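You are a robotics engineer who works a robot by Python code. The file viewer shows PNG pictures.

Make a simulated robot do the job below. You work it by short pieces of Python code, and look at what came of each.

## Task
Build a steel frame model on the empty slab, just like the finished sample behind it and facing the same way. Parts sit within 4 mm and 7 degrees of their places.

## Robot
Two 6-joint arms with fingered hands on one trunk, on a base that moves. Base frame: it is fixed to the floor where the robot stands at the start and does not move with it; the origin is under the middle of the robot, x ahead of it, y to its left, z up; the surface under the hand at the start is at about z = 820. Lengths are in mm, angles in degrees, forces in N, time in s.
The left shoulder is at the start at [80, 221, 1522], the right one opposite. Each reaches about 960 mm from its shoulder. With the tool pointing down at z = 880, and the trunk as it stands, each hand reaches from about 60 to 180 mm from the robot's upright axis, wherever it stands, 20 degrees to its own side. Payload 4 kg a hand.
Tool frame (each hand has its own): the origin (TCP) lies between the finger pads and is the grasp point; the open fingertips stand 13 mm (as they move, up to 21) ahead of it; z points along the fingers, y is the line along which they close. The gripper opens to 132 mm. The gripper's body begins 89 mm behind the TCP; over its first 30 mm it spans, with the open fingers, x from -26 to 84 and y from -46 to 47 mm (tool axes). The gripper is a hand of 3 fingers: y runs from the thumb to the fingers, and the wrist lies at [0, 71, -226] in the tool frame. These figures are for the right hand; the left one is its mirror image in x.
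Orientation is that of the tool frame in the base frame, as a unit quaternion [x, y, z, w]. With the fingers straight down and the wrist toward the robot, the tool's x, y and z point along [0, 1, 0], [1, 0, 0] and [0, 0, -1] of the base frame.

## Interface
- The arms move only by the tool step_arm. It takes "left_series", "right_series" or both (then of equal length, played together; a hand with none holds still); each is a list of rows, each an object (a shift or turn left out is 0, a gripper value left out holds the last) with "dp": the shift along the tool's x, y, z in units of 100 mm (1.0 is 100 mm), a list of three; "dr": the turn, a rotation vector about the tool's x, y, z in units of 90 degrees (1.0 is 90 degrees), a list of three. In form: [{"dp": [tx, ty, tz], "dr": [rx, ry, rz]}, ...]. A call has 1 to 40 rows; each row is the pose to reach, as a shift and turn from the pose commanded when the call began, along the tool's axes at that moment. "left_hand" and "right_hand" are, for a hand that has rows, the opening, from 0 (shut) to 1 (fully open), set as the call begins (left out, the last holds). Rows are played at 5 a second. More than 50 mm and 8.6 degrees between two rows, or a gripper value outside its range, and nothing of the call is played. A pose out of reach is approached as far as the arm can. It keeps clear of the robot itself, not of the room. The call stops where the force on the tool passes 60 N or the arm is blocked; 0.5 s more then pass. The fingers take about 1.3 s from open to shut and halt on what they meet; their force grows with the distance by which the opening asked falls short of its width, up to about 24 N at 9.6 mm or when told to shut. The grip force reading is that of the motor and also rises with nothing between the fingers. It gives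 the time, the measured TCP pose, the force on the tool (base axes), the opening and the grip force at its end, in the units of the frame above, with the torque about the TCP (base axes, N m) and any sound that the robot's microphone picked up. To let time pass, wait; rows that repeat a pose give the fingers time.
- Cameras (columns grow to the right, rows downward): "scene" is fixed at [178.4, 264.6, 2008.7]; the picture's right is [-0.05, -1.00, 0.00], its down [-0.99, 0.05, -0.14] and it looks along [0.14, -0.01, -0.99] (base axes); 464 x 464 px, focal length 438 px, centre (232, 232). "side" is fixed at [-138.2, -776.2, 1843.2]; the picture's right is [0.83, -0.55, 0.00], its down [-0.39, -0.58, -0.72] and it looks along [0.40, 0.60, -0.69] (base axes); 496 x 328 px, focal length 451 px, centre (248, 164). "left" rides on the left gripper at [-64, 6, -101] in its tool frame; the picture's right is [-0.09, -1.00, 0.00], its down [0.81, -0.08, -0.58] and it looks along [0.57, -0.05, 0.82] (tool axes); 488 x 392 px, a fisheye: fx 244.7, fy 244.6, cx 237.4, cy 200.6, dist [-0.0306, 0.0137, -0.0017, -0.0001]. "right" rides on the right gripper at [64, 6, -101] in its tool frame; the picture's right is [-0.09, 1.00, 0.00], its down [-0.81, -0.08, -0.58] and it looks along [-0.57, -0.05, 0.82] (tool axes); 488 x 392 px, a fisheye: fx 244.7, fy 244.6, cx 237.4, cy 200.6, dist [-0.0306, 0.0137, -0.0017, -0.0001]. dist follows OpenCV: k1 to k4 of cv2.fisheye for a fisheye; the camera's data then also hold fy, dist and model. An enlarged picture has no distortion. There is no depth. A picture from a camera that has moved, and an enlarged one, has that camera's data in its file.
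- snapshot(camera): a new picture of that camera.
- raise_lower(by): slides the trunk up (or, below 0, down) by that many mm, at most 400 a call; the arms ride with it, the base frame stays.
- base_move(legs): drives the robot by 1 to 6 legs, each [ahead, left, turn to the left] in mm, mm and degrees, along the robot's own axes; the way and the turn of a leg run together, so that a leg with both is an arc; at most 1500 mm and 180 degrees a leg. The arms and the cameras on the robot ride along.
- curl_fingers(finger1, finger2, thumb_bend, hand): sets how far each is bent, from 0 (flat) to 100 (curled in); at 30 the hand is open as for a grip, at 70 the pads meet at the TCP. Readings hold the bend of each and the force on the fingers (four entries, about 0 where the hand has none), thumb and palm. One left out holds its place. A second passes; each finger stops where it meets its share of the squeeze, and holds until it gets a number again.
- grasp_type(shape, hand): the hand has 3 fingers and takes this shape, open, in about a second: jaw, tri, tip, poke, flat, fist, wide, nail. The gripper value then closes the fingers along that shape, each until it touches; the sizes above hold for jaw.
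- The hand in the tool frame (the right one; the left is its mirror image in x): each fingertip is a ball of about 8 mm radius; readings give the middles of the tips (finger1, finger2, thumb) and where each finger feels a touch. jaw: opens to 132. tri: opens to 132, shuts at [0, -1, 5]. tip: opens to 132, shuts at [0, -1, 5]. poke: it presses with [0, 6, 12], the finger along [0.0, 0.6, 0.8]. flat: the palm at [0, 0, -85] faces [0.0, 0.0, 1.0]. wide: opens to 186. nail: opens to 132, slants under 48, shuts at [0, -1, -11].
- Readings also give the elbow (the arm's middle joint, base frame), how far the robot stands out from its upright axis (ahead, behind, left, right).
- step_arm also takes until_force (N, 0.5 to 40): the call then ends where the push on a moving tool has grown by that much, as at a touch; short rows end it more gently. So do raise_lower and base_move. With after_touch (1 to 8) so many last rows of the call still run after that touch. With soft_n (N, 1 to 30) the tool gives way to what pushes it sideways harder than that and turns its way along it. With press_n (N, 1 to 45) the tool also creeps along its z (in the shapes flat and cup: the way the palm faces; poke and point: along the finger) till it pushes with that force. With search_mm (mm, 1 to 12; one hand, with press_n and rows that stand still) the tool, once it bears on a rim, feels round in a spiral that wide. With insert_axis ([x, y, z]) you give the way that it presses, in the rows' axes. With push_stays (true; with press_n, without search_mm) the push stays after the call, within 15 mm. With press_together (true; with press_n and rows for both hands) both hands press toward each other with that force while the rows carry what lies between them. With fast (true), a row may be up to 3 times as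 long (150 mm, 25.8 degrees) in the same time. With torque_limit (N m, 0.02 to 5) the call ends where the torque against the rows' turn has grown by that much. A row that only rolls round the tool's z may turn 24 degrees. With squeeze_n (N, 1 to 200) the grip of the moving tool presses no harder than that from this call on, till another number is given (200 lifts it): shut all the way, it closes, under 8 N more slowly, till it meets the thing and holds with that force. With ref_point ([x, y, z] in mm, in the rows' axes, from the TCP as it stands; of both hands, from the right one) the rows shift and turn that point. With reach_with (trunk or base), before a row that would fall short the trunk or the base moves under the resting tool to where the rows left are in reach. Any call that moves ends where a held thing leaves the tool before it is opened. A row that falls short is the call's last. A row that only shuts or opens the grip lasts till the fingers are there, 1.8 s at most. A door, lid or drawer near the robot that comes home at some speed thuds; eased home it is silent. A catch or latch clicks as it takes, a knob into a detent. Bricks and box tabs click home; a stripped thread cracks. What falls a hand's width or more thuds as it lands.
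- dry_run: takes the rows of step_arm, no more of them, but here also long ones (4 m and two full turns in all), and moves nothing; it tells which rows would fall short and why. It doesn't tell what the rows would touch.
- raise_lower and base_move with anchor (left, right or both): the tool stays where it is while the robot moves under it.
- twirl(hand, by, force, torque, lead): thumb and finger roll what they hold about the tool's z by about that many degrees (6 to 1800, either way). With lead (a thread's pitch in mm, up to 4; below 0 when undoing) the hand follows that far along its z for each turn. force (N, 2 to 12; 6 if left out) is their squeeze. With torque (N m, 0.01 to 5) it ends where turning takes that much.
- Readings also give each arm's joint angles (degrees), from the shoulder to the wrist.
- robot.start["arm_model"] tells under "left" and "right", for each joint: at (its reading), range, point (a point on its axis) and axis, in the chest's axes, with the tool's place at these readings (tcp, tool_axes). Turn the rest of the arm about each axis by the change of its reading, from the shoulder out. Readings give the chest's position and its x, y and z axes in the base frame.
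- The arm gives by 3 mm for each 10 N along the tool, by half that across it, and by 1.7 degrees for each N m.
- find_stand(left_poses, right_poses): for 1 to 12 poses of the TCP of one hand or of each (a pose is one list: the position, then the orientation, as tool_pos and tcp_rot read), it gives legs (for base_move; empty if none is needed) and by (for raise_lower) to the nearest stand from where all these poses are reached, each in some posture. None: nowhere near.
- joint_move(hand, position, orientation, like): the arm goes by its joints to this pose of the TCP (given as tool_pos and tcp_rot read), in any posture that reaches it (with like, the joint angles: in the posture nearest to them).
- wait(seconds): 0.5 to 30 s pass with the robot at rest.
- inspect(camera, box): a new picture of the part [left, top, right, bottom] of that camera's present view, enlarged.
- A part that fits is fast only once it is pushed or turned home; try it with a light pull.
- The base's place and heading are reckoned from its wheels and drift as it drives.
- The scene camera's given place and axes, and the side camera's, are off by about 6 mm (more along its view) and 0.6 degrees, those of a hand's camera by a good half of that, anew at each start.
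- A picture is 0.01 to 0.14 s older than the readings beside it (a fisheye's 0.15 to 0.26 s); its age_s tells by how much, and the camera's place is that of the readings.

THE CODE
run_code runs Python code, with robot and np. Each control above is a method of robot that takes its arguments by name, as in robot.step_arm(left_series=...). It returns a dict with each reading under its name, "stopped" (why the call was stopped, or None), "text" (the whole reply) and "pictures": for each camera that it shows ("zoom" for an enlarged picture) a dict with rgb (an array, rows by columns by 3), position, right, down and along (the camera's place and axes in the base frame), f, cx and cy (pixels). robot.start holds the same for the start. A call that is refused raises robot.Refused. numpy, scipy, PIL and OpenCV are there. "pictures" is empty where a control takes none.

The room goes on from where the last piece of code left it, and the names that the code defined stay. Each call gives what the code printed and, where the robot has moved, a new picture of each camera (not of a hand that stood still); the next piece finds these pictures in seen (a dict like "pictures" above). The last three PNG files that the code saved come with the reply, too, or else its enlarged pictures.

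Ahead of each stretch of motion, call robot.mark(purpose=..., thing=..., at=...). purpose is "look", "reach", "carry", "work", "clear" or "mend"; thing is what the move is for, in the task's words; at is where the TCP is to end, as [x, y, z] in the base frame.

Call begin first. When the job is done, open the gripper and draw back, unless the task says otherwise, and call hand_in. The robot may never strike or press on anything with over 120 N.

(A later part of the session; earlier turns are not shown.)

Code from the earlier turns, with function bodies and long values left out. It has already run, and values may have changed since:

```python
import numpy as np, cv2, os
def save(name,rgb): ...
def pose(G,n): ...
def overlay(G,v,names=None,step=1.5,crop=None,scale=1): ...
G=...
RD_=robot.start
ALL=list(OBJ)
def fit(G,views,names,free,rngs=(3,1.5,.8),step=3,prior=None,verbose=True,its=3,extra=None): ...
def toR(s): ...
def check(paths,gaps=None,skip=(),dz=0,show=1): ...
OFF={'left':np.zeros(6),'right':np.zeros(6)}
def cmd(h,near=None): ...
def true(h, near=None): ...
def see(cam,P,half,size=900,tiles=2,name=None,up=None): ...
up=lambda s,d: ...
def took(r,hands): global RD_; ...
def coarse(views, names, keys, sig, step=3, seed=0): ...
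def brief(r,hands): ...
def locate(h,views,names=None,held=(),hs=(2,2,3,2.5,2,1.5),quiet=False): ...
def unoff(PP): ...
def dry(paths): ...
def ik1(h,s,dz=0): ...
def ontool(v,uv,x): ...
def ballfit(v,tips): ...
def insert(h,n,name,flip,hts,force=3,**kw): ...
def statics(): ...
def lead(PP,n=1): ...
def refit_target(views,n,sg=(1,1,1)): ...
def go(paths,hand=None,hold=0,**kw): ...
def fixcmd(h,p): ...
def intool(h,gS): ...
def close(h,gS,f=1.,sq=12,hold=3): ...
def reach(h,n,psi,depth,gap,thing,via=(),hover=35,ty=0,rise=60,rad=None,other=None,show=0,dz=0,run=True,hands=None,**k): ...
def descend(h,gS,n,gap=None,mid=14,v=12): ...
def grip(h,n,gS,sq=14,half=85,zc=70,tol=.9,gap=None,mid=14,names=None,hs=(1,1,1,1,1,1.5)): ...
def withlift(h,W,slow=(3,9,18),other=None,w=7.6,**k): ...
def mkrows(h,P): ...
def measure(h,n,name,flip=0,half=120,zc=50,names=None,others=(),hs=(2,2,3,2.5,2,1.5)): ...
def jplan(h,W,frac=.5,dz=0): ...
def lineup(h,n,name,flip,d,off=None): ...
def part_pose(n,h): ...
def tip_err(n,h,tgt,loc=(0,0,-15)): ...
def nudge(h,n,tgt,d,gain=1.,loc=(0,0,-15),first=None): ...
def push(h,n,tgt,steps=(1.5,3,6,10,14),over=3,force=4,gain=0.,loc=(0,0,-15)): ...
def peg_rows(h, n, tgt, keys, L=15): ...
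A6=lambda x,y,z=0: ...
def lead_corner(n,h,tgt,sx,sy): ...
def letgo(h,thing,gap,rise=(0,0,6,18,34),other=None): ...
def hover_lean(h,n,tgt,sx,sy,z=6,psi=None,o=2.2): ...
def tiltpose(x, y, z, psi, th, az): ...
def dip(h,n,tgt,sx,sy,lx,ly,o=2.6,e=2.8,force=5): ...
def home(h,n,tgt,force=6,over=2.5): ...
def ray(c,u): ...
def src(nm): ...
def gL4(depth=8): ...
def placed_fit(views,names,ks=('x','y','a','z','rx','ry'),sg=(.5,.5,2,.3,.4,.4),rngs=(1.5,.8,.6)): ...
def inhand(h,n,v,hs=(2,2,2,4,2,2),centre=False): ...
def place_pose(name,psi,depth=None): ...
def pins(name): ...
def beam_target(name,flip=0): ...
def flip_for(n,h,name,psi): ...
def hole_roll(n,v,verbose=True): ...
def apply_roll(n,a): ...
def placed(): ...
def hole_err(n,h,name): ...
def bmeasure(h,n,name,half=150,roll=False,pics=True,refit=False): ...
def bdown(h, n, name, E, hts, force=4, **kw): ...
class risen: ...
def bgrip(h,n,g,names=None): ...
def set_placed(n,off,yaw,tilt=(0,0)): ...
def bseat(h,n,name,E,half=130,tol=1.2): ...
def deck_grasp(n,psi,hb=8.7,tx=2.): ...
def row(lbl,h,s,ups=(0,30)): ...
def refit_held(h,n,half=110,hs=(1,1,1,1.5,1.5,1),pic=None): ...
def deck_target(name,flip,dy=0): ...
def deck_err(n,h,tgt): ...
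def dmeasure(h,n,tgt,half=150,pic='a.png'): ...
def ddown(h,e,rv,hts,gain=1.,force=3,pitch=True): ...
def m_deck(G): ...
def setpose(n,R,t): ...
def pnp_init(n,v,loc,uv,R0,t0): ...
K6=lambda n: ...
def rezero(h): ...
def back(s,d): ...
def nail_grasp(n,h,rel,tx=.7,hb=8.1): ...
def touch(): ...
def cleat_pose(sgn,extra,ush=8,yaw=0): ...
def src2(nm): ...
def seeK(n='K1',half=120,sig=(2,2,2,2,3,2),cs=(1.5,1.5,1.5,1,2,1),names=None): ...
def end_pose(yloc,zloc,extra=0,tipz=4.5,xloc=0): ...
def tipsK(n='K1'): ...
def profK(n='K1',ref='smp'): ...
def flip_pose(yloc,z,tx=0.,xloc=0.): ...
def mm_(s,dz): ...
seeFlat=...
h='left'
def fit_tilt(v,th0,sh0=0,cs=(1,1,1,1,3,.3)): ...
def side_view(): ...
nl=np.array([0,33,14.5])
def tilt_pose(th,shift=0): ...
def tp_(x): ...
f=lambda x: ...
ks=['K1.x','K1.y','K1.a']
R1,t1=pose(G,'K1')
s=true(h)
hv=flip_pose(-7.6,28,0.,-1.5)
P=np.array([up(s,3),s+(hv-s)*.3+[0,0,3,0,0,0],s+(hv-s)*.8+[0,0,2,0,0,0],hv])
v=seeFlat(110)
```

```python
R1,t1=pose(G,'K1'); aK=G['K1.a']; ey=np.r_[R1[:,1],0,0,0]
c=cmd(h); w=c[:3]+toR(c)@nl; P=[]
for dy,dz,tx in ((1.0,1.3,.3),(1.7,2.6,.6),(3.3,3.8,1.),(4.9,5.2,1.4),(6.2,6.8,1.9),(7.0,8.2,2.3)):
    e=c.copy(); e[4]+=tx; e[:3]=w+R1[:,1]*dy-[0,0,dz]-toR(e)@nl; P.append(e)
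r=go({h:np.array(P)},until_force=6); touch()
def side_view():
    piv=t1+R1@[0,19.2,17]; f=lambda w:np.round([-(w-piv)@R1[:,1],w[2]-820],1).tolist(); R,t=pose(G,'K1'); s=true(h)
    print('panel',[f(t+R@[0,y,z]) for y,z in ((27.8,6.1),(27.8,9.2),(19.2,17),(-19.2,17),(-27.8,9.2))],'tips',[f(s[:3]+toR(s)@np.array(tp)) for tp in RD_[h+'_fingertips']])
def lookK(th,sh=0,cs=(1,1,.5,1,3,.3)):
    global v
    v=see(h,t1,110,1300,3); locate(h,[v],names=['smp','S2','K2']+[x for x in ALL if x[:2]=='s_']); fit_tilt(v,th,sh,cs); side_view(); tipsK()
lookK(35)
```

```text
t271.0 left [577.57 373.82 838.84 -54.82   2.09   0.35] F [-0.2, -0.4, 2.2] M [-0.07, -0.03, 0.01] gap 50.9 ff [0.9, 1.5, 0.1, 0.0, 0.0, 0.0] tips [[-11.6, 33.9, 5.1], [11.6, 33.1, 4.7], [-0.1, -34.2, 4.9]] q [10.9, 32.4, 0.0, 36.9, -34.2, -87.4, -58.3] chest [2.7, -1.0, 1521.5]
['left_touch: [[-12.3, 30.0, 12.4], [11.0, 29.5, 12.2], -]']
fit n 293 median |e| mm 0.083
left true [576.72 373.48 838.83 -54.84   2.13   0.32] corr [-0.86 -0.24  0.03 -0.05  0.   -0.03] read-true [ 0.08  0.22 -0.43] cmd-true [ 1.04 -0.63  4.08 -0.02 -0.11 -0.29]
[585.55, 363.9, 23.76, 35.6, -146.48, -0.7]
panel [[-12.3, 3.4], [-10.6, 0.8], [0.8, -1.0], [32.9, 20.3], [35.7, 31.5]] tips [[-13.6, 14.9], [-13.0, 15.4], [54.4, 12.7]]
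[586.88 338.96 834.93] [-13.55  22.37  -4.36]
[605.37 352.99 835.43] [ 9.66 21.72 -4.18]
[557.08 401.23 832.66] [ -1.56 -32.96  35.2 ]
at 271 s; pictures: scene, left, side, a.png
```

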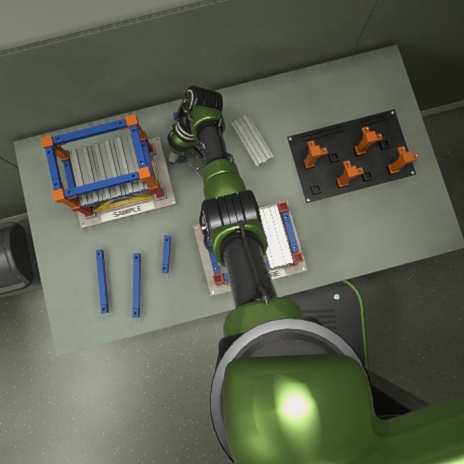

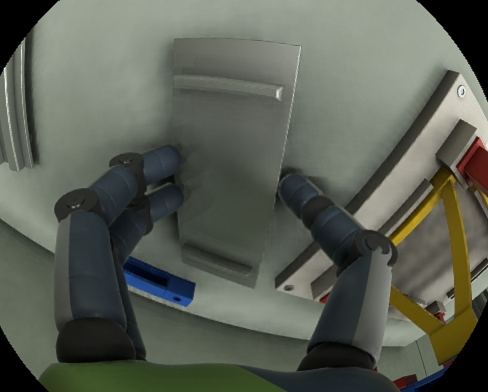

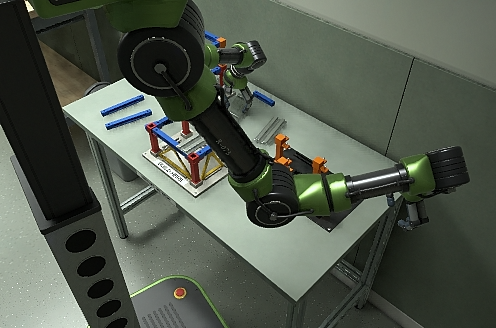

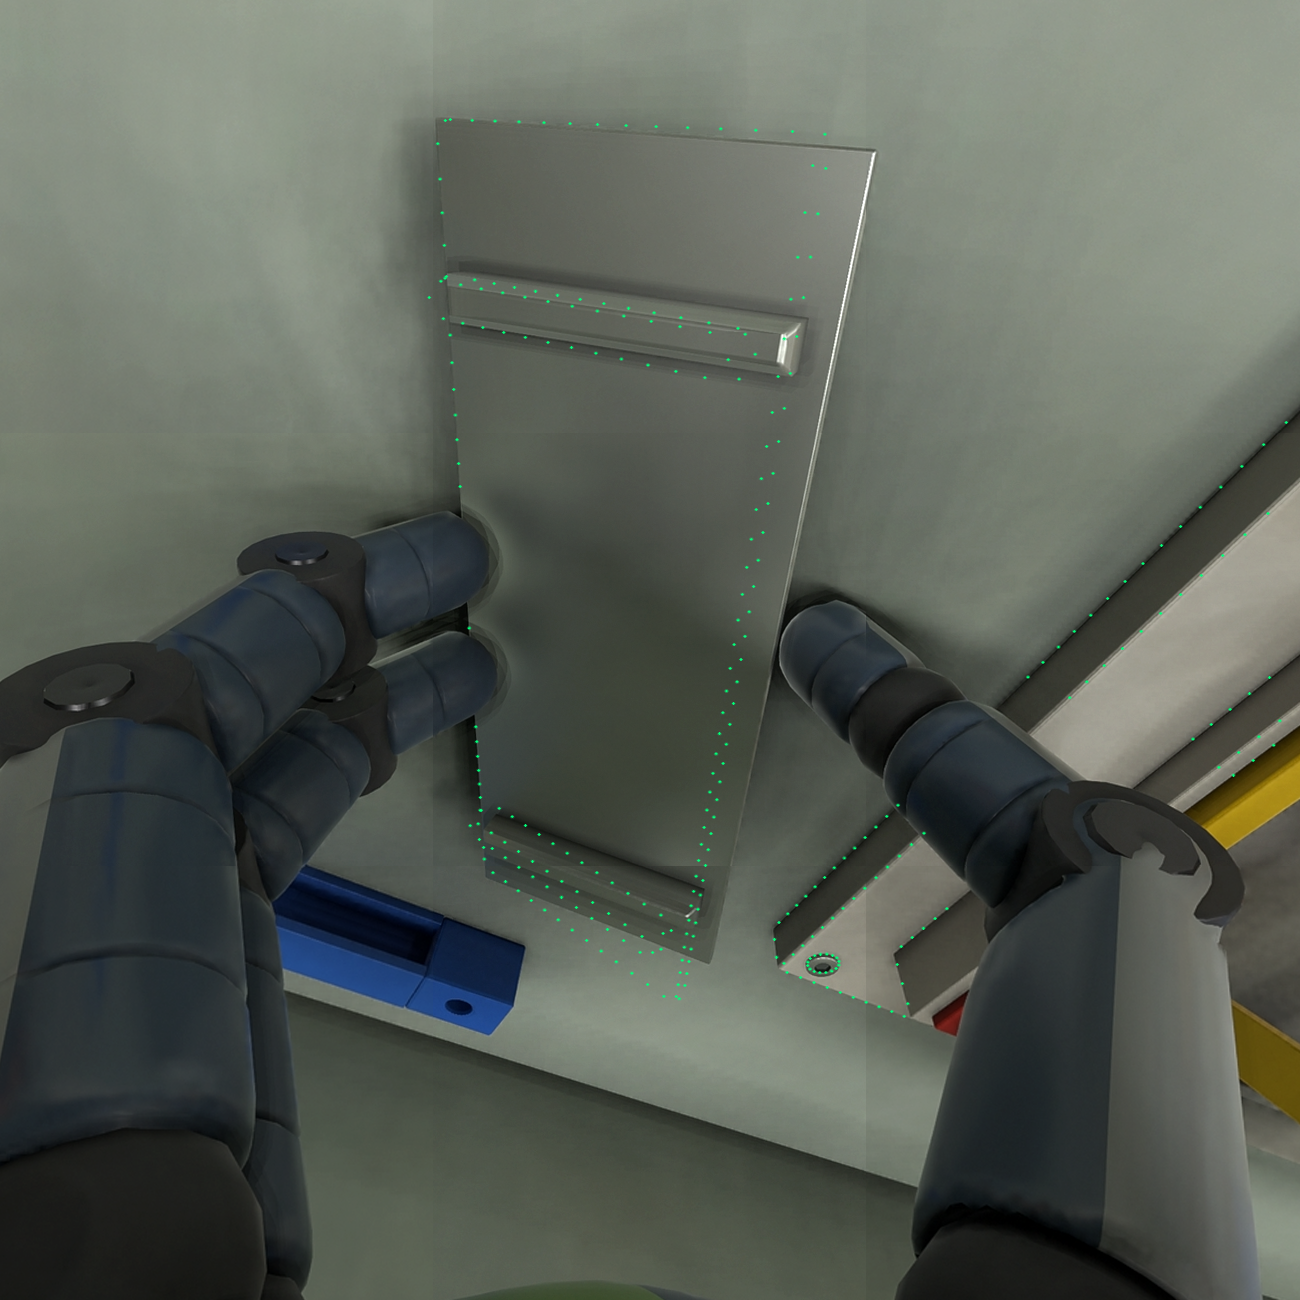

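```python
fit_tilt(v,19,0,(1,1,.5,1,2,.3)); side_view(); tipsK()
```

```text
[582.36, 368.78, 21.72, 35.49, -161.63, -0.23]
panel [[-11.2, 7.2], [-10.2, 4.3], [0.4, -0.4], [36.9, 11.7], [42.6, 21.8]] tips [[-13.6, 14.9], [-13.0, 15.4], [54.4, 12.7]]
[586.88 338.96 834.93] [-13.66  27.68  -2.02]
[605.37 352.99 835.43] [ 9.54 26.9  -2.19]
[557.08 401.23 832.66] [ -1.78 -36.13  21.6 ]
at 271 s; pictures: a.png
```

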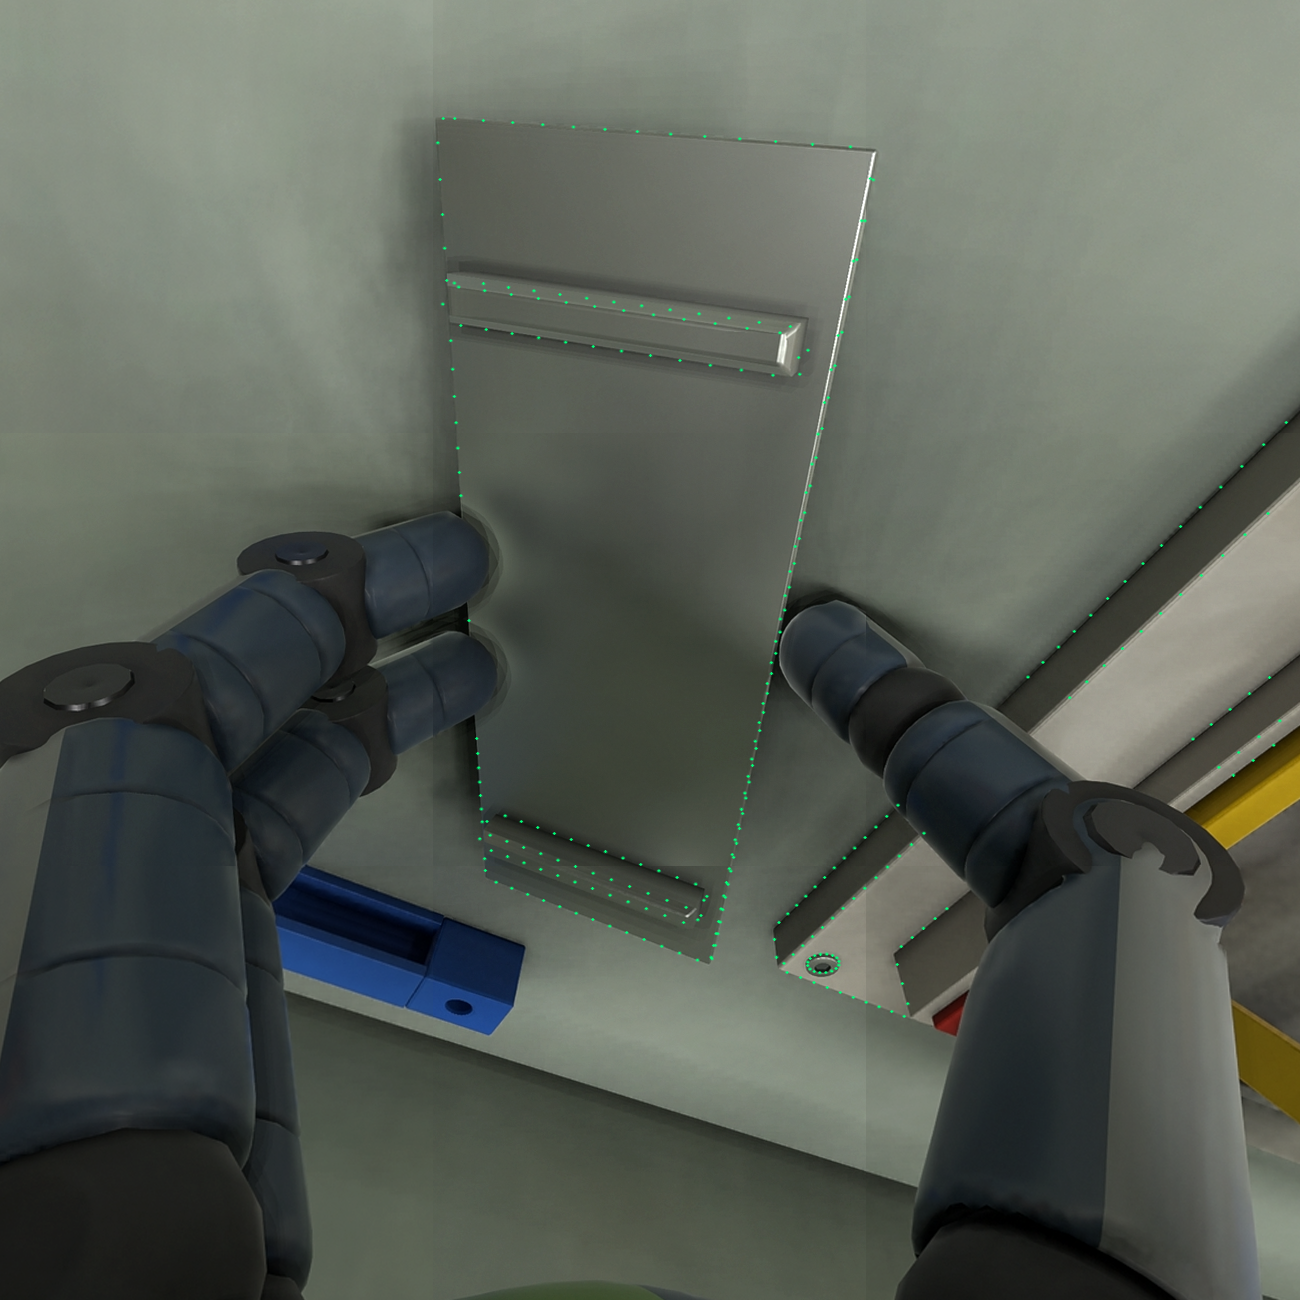

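```python
c=cmd(h); w=c[:3]+toR(c)@nl; P=[]
for dy,dz,tx in ((.9,.9,-.7),(1.6,1.9,-1.4),(2.0,2.8,-2.0)):
    e=c.copy(); e[4]+=tx; e[:3]=w+R1[:,1]*dy-[0,0,dz]-toR(e)@nl; P.append(e)
r=go({h:np.array(P)},until_force=5); touch(); lookK(32)
```

```text
t272.4 left [579.07 372.46 835.87 -54.56   0.24  -0.1 ] F [-0.2, -1.6, 2.2] M [-0.06, -0.03, -0.04] gap 50.1 ff [0.9, 1.3, 0.0, 0.1, 0.0, 0.0] tips [[-12.3, 31.8, 5.4], [11.9, 34.0, 6.0], [-0.1, -34.2, 4.9]] q [10.1, 35.8, 0.0, 29.9, -35.4, -86.1, -55.9] chest [2.9, -1.2, 1521.5]
['left_touch: [[-12.1, 29.5, 11.3], [12.2, 29.7, 10.8], -]']
fit n 326 median |e| mm 0.096
left true [579.17 371.79 836.26 -54.68   0.24  -0.13] corr [ 0.06 -0.52  0.43 -0.02  0.02 -0.12] read-true [0.13 1.11 0.14] cmd-true [ 0.03 -0.97  5.01 -0.18 -0.22  0.15]
[587.3, 361.75, 25.02, 35.66, -141.62, -0.28]
panel [[-13.3, 3.0], [-11.4, 0.6], [0.2, -0.2], [30.3, 23.7], [32.2, 35.1]] tips [[-14.1, 11.0], [-16.5, 10.4], [51.8, 11.2]]
[587.52 338.71 831.02] [-13.31  23.47  -0.73]
[608.54 350.9  830.38] [10.87 25.78 -1.59]
[559.32 399.62 831.22] [ -0.72 -28.3   40.1 ]
at 272 s; pictures: scene, side, a.png
```

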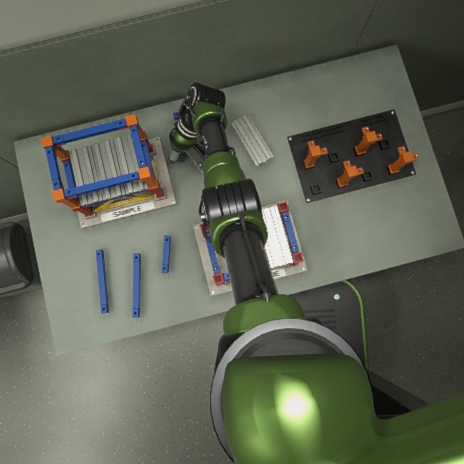

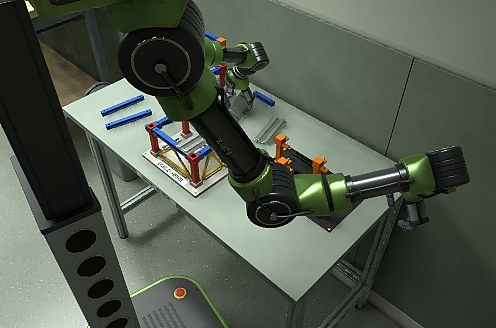

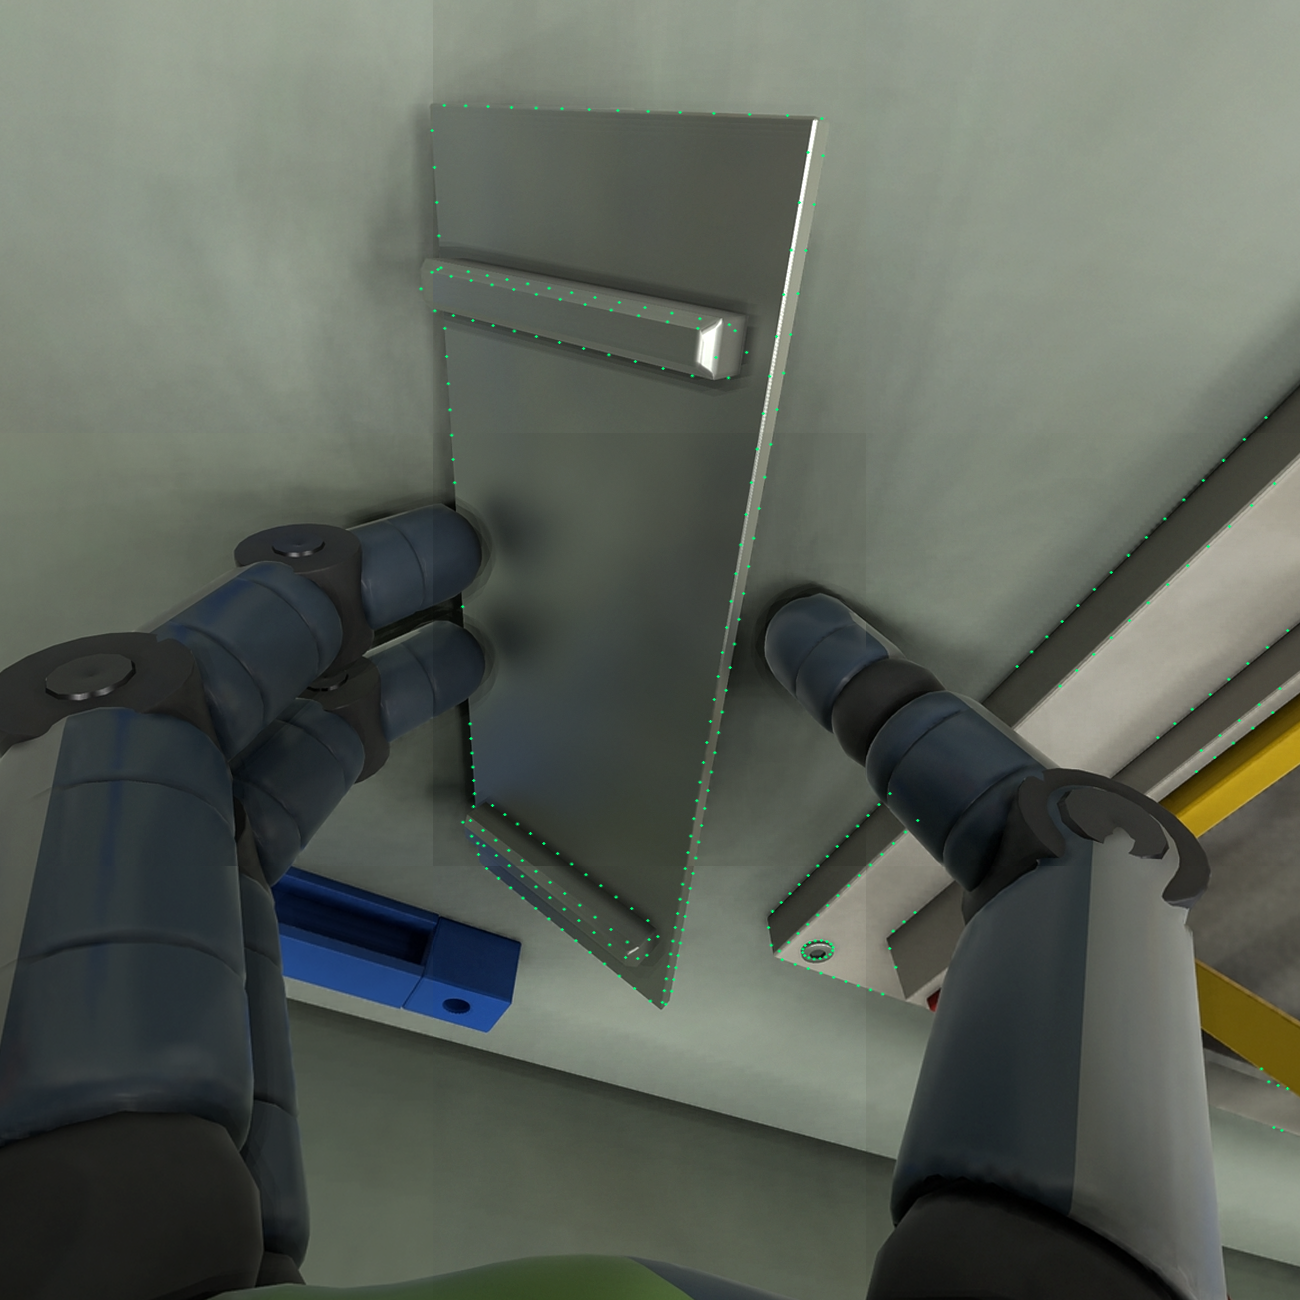

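```python
r=robot.curl_fingers(thumb_bend=82,hand='left'); took(r,(h,)); brief(r,(h,)); touch(); print(r['left_bend'])
for i in range(3):
    if r['left_finger forces'][4]>2 or r['left_bend'][2]>=80: break
    r=robot.wait(seconds=0.7); took(r,(h,)); brief(r,(h,)); touch(); print(r['left_bend'])
lookK(54,2,(1.5,1.5,.5,1.5,4,.3))
```

```text
t273.5 left [578.84 372.39 835.52 -54.52   0.2   -0.14] F [0.4, -1.3, 1.0] M [0.0, -0.04, -0.01] gap 34.3 ff [1.0, 0.4, 0.0, 0.0, 0.3, 0.1] tips [[-12.3, 31.8, 5.4], [11.5, 33.4, 5.6], [0.0, -14.9, 1.9]] q [10.1, 35.7, 0.0, 30.0, -35.4, -86.1, -55.8] chest [3.3, -1.0, 1521.5]
['left_touch: [[-12.2, 28.6, 10.8], [12.2, 28.2, 11.0], [-0.1, -12.5, -9.7]]']
[55.0, 55.0, 64.0]
t274.2 left [578.7  372.57 835.43 -54.51   0.16  -0.14] F [0.2, -0.4, 0.1] M [-0.06, -0.02, 0.0] gap 29.0 ff [0.9, 0.4, 0.0, 0.1, 0.9, 0.0] tips [[-12.3, 31.8, 5.4], [11.5, 33.4, 5.6], [-0.3, -9.8, 0.2]] q [10.1, 35.7, 0.0, 29.9, -35.4, -86.1, -55.8] chest [3.3, -0.9, 1521.5]
['left_touch: [[-11.7, 28.1, 10.1], [11.4, 28.9, 10.2], [0.5, -7.6, -12.1]]']
[55.0, 55.0, 67.0]
t274.9 left [578.95 372.42 835.54 -54.52   0.2   -0.13] F [-0.5, -0.5, 0.0] M [-0.08, -0.02, -0.02] gap 24.9 ff [1.1, 0.5, 0.0, 0.1, 1.0, 0.0] tips [[-12.1, 34.5, 6.1], [11.5, 34.2, 4.9], [-0.9, -3.9, -0.2]] q [10.1, 35.7, 0.0, 29.9, -35.4, -86.1, -55.8] chest [3.2, -0.9, 1521.5]
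['left_touch: [[-12.6, 28.5, 9.9], [12.7, 28.1, 8.4], [-0.4, 0.3, -7.4]]']
[54.0, 55.0, 83.0]
fit n 368 median |e| mm 0.122
left true [578.98 371.69 836.   -54.65   0.18  -0.15] corr [-0.02 -0.62  0.48  0.    0.02 -0.13] read-true [0.12 1.11 0.1 ] cmd-true [ 0.22 -0.87  5.27 -0.21 -0.16  0.17]
[590.93, 356.51, 27.15, 35.5, -127.0, 0.04]
panel [[-13.5, 1.3], [-11.1, -0.5], [0.3, 1.6], [23.4, 32.3], [22.4, 43.9]] tips [[-16.8, 10.0], [-16.7, 11.2], [21.5, 16.2]]
[589.07 336.53 830.04] [-13.1   22.86  -1.79]
[608.15 350.43 831.18] [10.5  21.79 -2.29]
[575.99 374.35 836.19] [-1.79 -5.16 25.16]
at 275 s; pictures: scene, left, side, a.png
```

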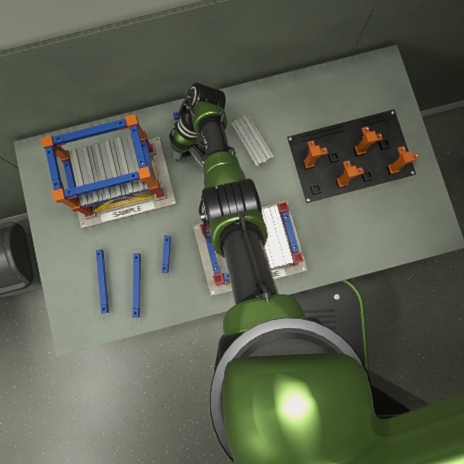

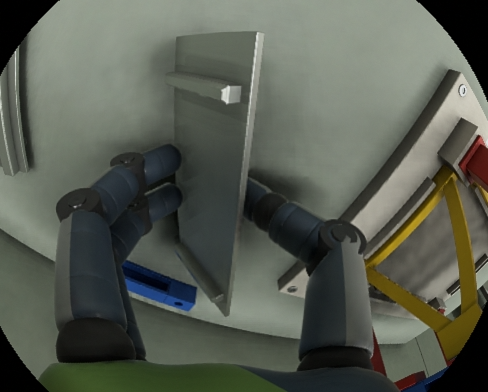

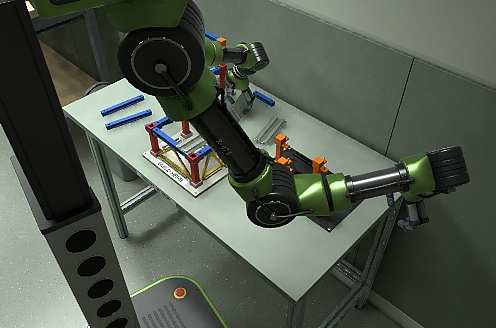

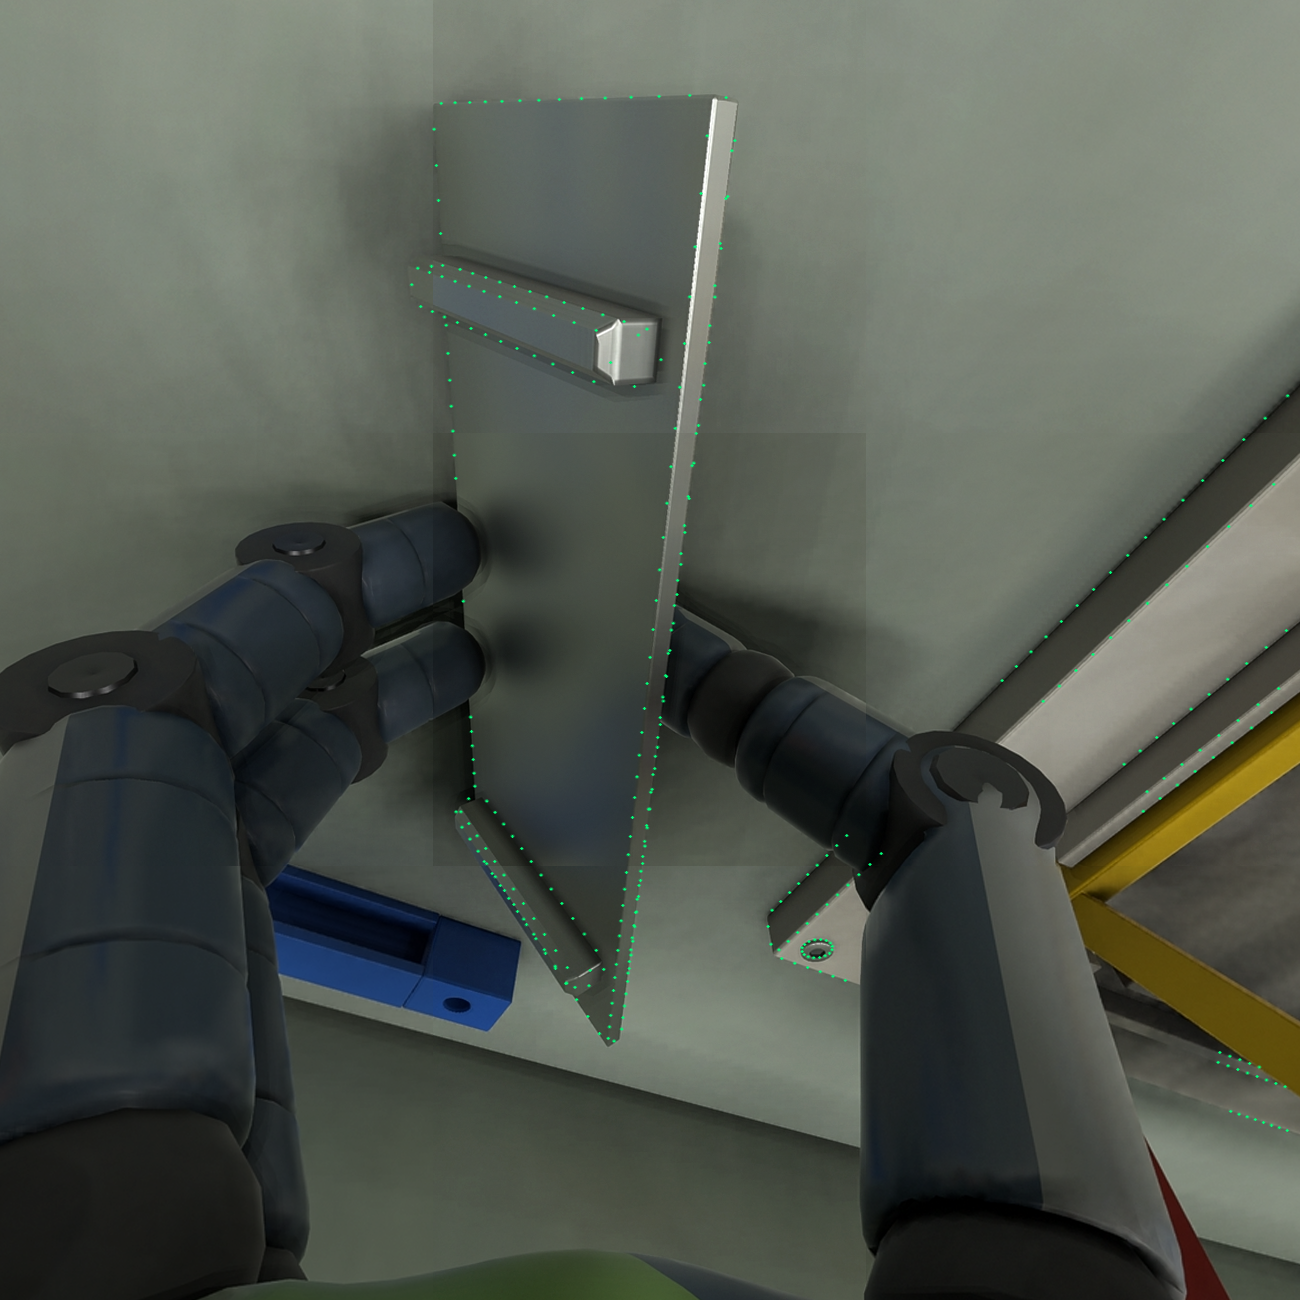

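```python
r=robot.curl_fingers(finger1=68,finger2=68,hand='left'); took(r,(h,)); brief(r,(h,)); touch(); print(r['left_bend'])
lookK(66,-7,(2,2,.5,1.5,5,.3))
```

```text
t275.8 left [579.26 372.19 836.04 -54.53   0.29  -0.12] F [0.8, -1.8, 2.0] M [-0.09, -0.05, 0.03] gap 24.8 ff [1.7, 1.6, 0.0, 0.1, 1.2, 0.0] tips [[-12.6, 33.4, 7.2], [12.4, 33.4, 6.0], [-0.9, -3.9, -0.2]] q [10.1, 35.7, 0.0, 30.1, -35.3, -86.2, -55.9] chest [3.1, -1.1, 1521.5]
['left_touch: [[-11.9, 26.6, 10.1], [11.4, 27.3, 9.5], [-0.3, 0.6, -7.7]]']
[55.0, 55.0, 83.0]
fit n 373 median |e| mm 0.113
left true [579.28 371.48 836.59 -54.65   0.26  -0.14] corr [-0.02 -0.63  0.57  0.01  0.03 -0.13] read-true [0.12 1.12 0.01] cmd-true [-0.07 -0.66  4.68 -0.21 -0.24  0.16]
[590.97, 356.68, 28.15, 35.35, -126.18, -0.69]
panel [[-13.1, 2.2], [-10.6, 0.3], [0.8, 2.7], [23.5, 33.7], [22.3, 45.2]] tips [[-16.1, 9.6], [-16.2, 10.7], [21.2, 16.8]]
[588.33 336.92 829.57] [-13.81  23.53  -0.87]
[608.72 351.38 830.71] [11.21 22.85 -1.36]
[576.29 374.15 836.77] [-2.   -4.21 25.09]
at 276 s; pictures: scene, side, a.png
```

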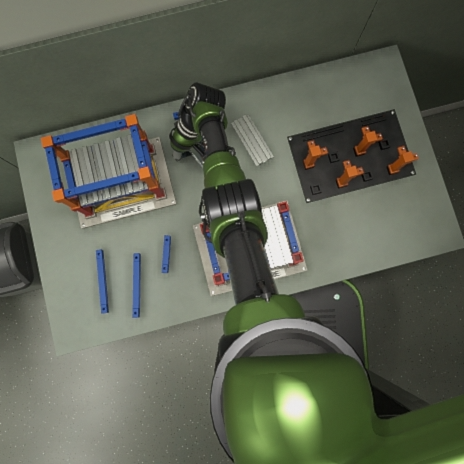

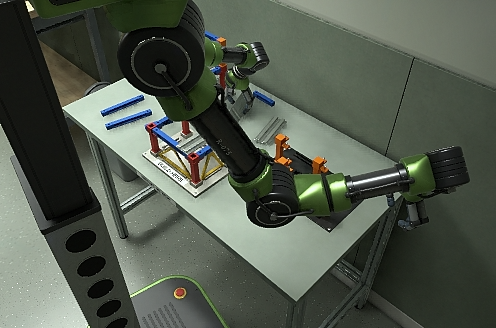

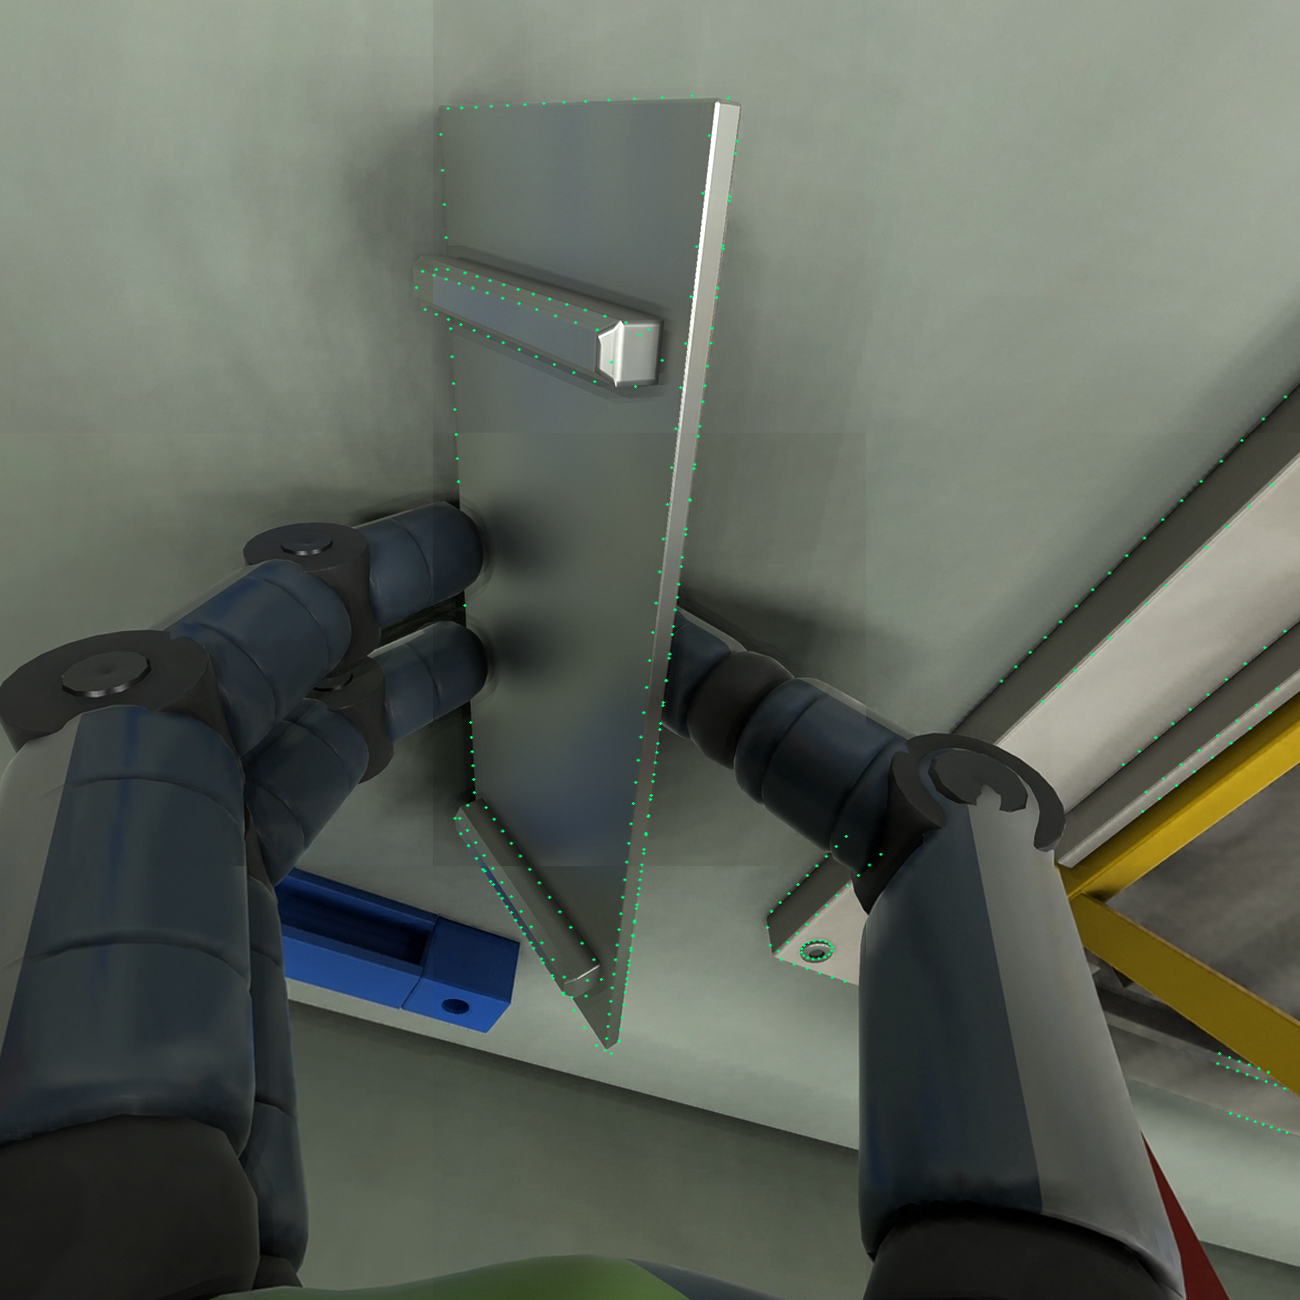

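```python
c=cmd(h); P=np.array([c+ey*dy+[0,0,dz,0,0,0] for dy,dz in((.7,1.5),(1.8,3.2),(3.2,5),(4.8,6.8),(6.4,8.4),(8,9.8),(9.5,10.8),(11,11.5))])
r=go({h:P},hold=1,until_force=6); touch(); print(r['left_bend'])
lookK(75,-5,(2,2,.5,1.5,6,.3))
```

```text
t277.2 left [579.32 370.89 839.26 -54.72   0.18  -0.1 ] F [-0.2, -0.1, -0.7] M [-0.02, -0.01, 0.04] gap 21.7 ff [0.7, 0.0, 0.0, 0.0, 0.7, 0.1] tips [[-11.9, 30.3, 7.1], [11.8, 31.5, 5.9], [-0.9, -3.9, -0.2]] q [9.8, 34.7, 0.0, 32.7, -35.3, -87.7, -56.7] chest [3.2, -0.7, 1521.5]
  >> stopped in row 5 (left hand): the held thing left the tool; the commanded pose is now the measured one []
['left_touch: [[-11.4, 23.1, 9.5], -, [0.5, 2.0, -7.1]]']
[56.0, 56.0, 83.0]
fit n 388 median |e| mm 0.130
left true [579.11 369.78 840.69 -54.78   0.21  -0.13] corr [-0.23 -0.99  1.46 -0.04  0.01 -0.05] read-true [1.39 0.22 0.21] cmd-true [ 1.29 -0.62  4.11 -0.08 -0.19  0.16]
[592.37, 353.45, 27.84, 35.57, -118.18, -0.22]
panel [[-12.8, 0.5], [-10.0, -0.9], [0.9, 3.0], [19.0, 36.8], [16.2, 48.1]] tips [[-14.2, 13.7], [-15.6, 14.9], [19.9, 20.9]]
[586.86 338.13 833.73] [-13.44  16.82  -1.49]
[606.92 350.83 834.88] [10.26 16.52 -3.17]
[576.12 372.45 840.88] [-2.19 -5.58 25.27]
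at 277 s; pictures: scene, left, side, a.png
```

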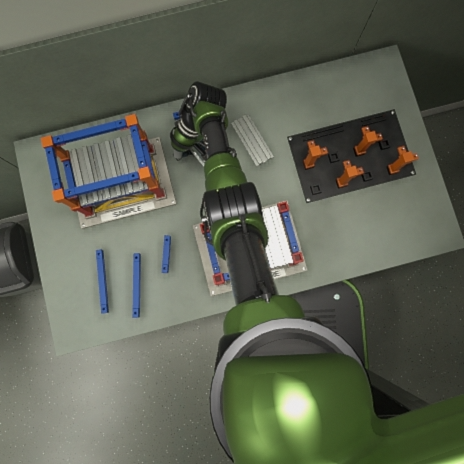

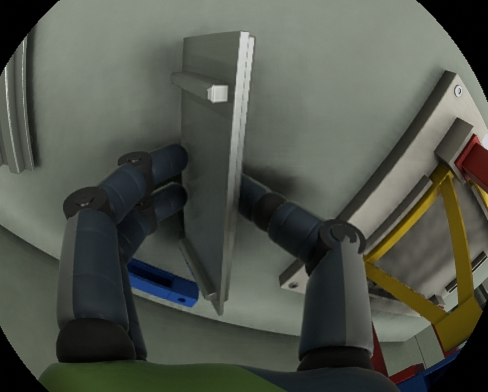

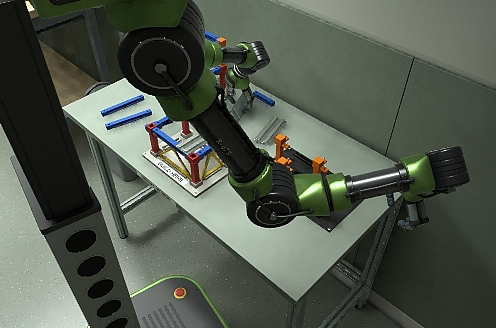

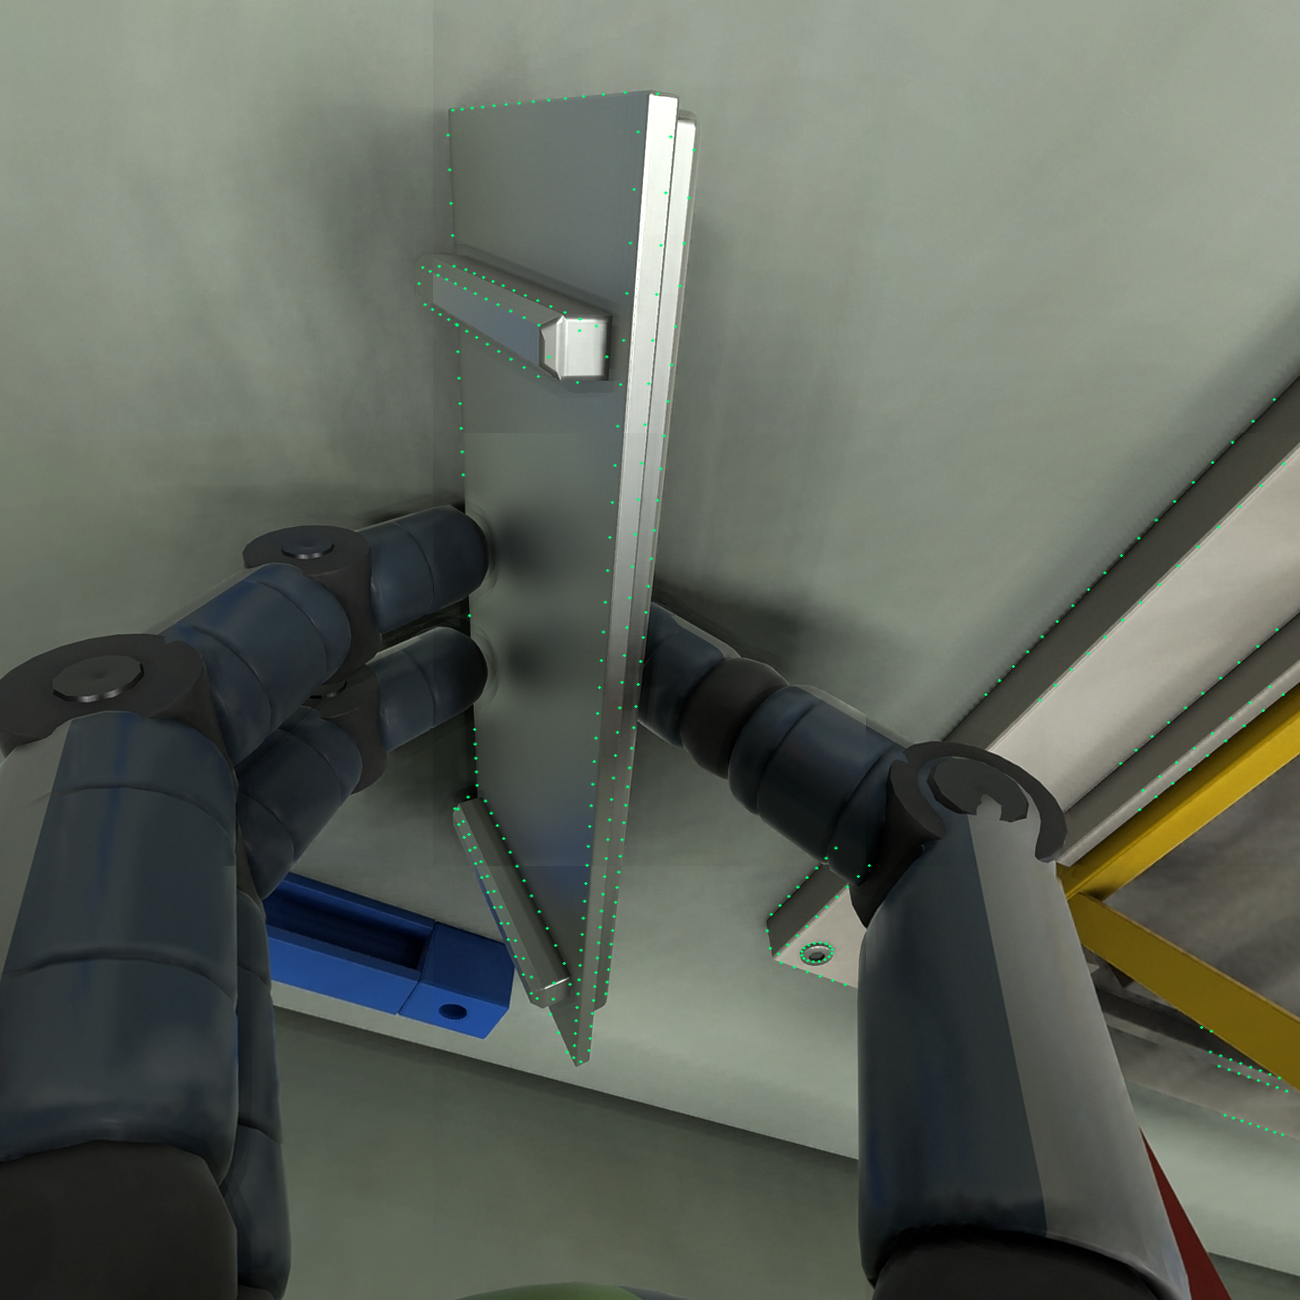

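```python
r=robot.curl_fingers(finger1=52,finger2=52,hand='left'); took(r,(h,)); brief(r,(h,)); touch()
c=cmd(h); X0,Z0=19.9,20.9
arc=[(18.3,22.7),(15.3,25.4),(12.3,27.2),(9.2,28.6),(3.1,30.5),(-3.6,31.8),(-8,32.2),(-11,32.3)]
P=np.array([c+ey*(X0-x)+[0,0,z-Z0,0,0,0] for x,z in arc])
robot.mark(purpose='mend',thing='fallen deck panel',at=[float(x) for x in (P[-1]-OFF[h])[:3]])
r=go({h:P},until_force=6); touch()
v=see(h,t1+R1@[0,45,10],120,1300,3); save('a.png',v['rgb'])
```

```text
t278.1 left [579.21 371.02 838.97 -54.72   0.17  -0.1 ] F [0.2, 0.4, -1.1] M [0.0, 0.02, 0.01] gap 28.6 ff [0.1, 0.0, 0.0, 0.0, 0.5, 0.1] tips [[-11.5, 36.7, 7.4], [12.0, 38.7, 5.1], [-0.9, -3.9, -0.2]] q [9.8, 34.7, 0.0, 32.7, -35.3, -87.6, -56.6] chest [3.2, -0.7, 1521.5]
['left_touch: [-, -, [0.0, 2.9, -7.1]]']
t280.3 left [597.76 345.78 850.95 -54.72   0.19  -0.21] F [-0.5, -0.8, -0.3] M [0.02, 0.0, -0.01] gap 28.5 ff [0.0, 0.0, 0.0, 0.1, 0.6, 0.0] tips [[-11.5, 36.7, 7.4], [12.0, 38.7, 5.1], [-0.7, -3.8, -2.0]] q [7.0, 38.3, 0.0, 28.1, -34.3, -88.4, -53.9] chest [3.4, -1.0, 1521.5]
['left_touch: [-, -, [0.9, 3.4, -0.8]]']
at 280 s; pictures: scene, left, side, a.png
```

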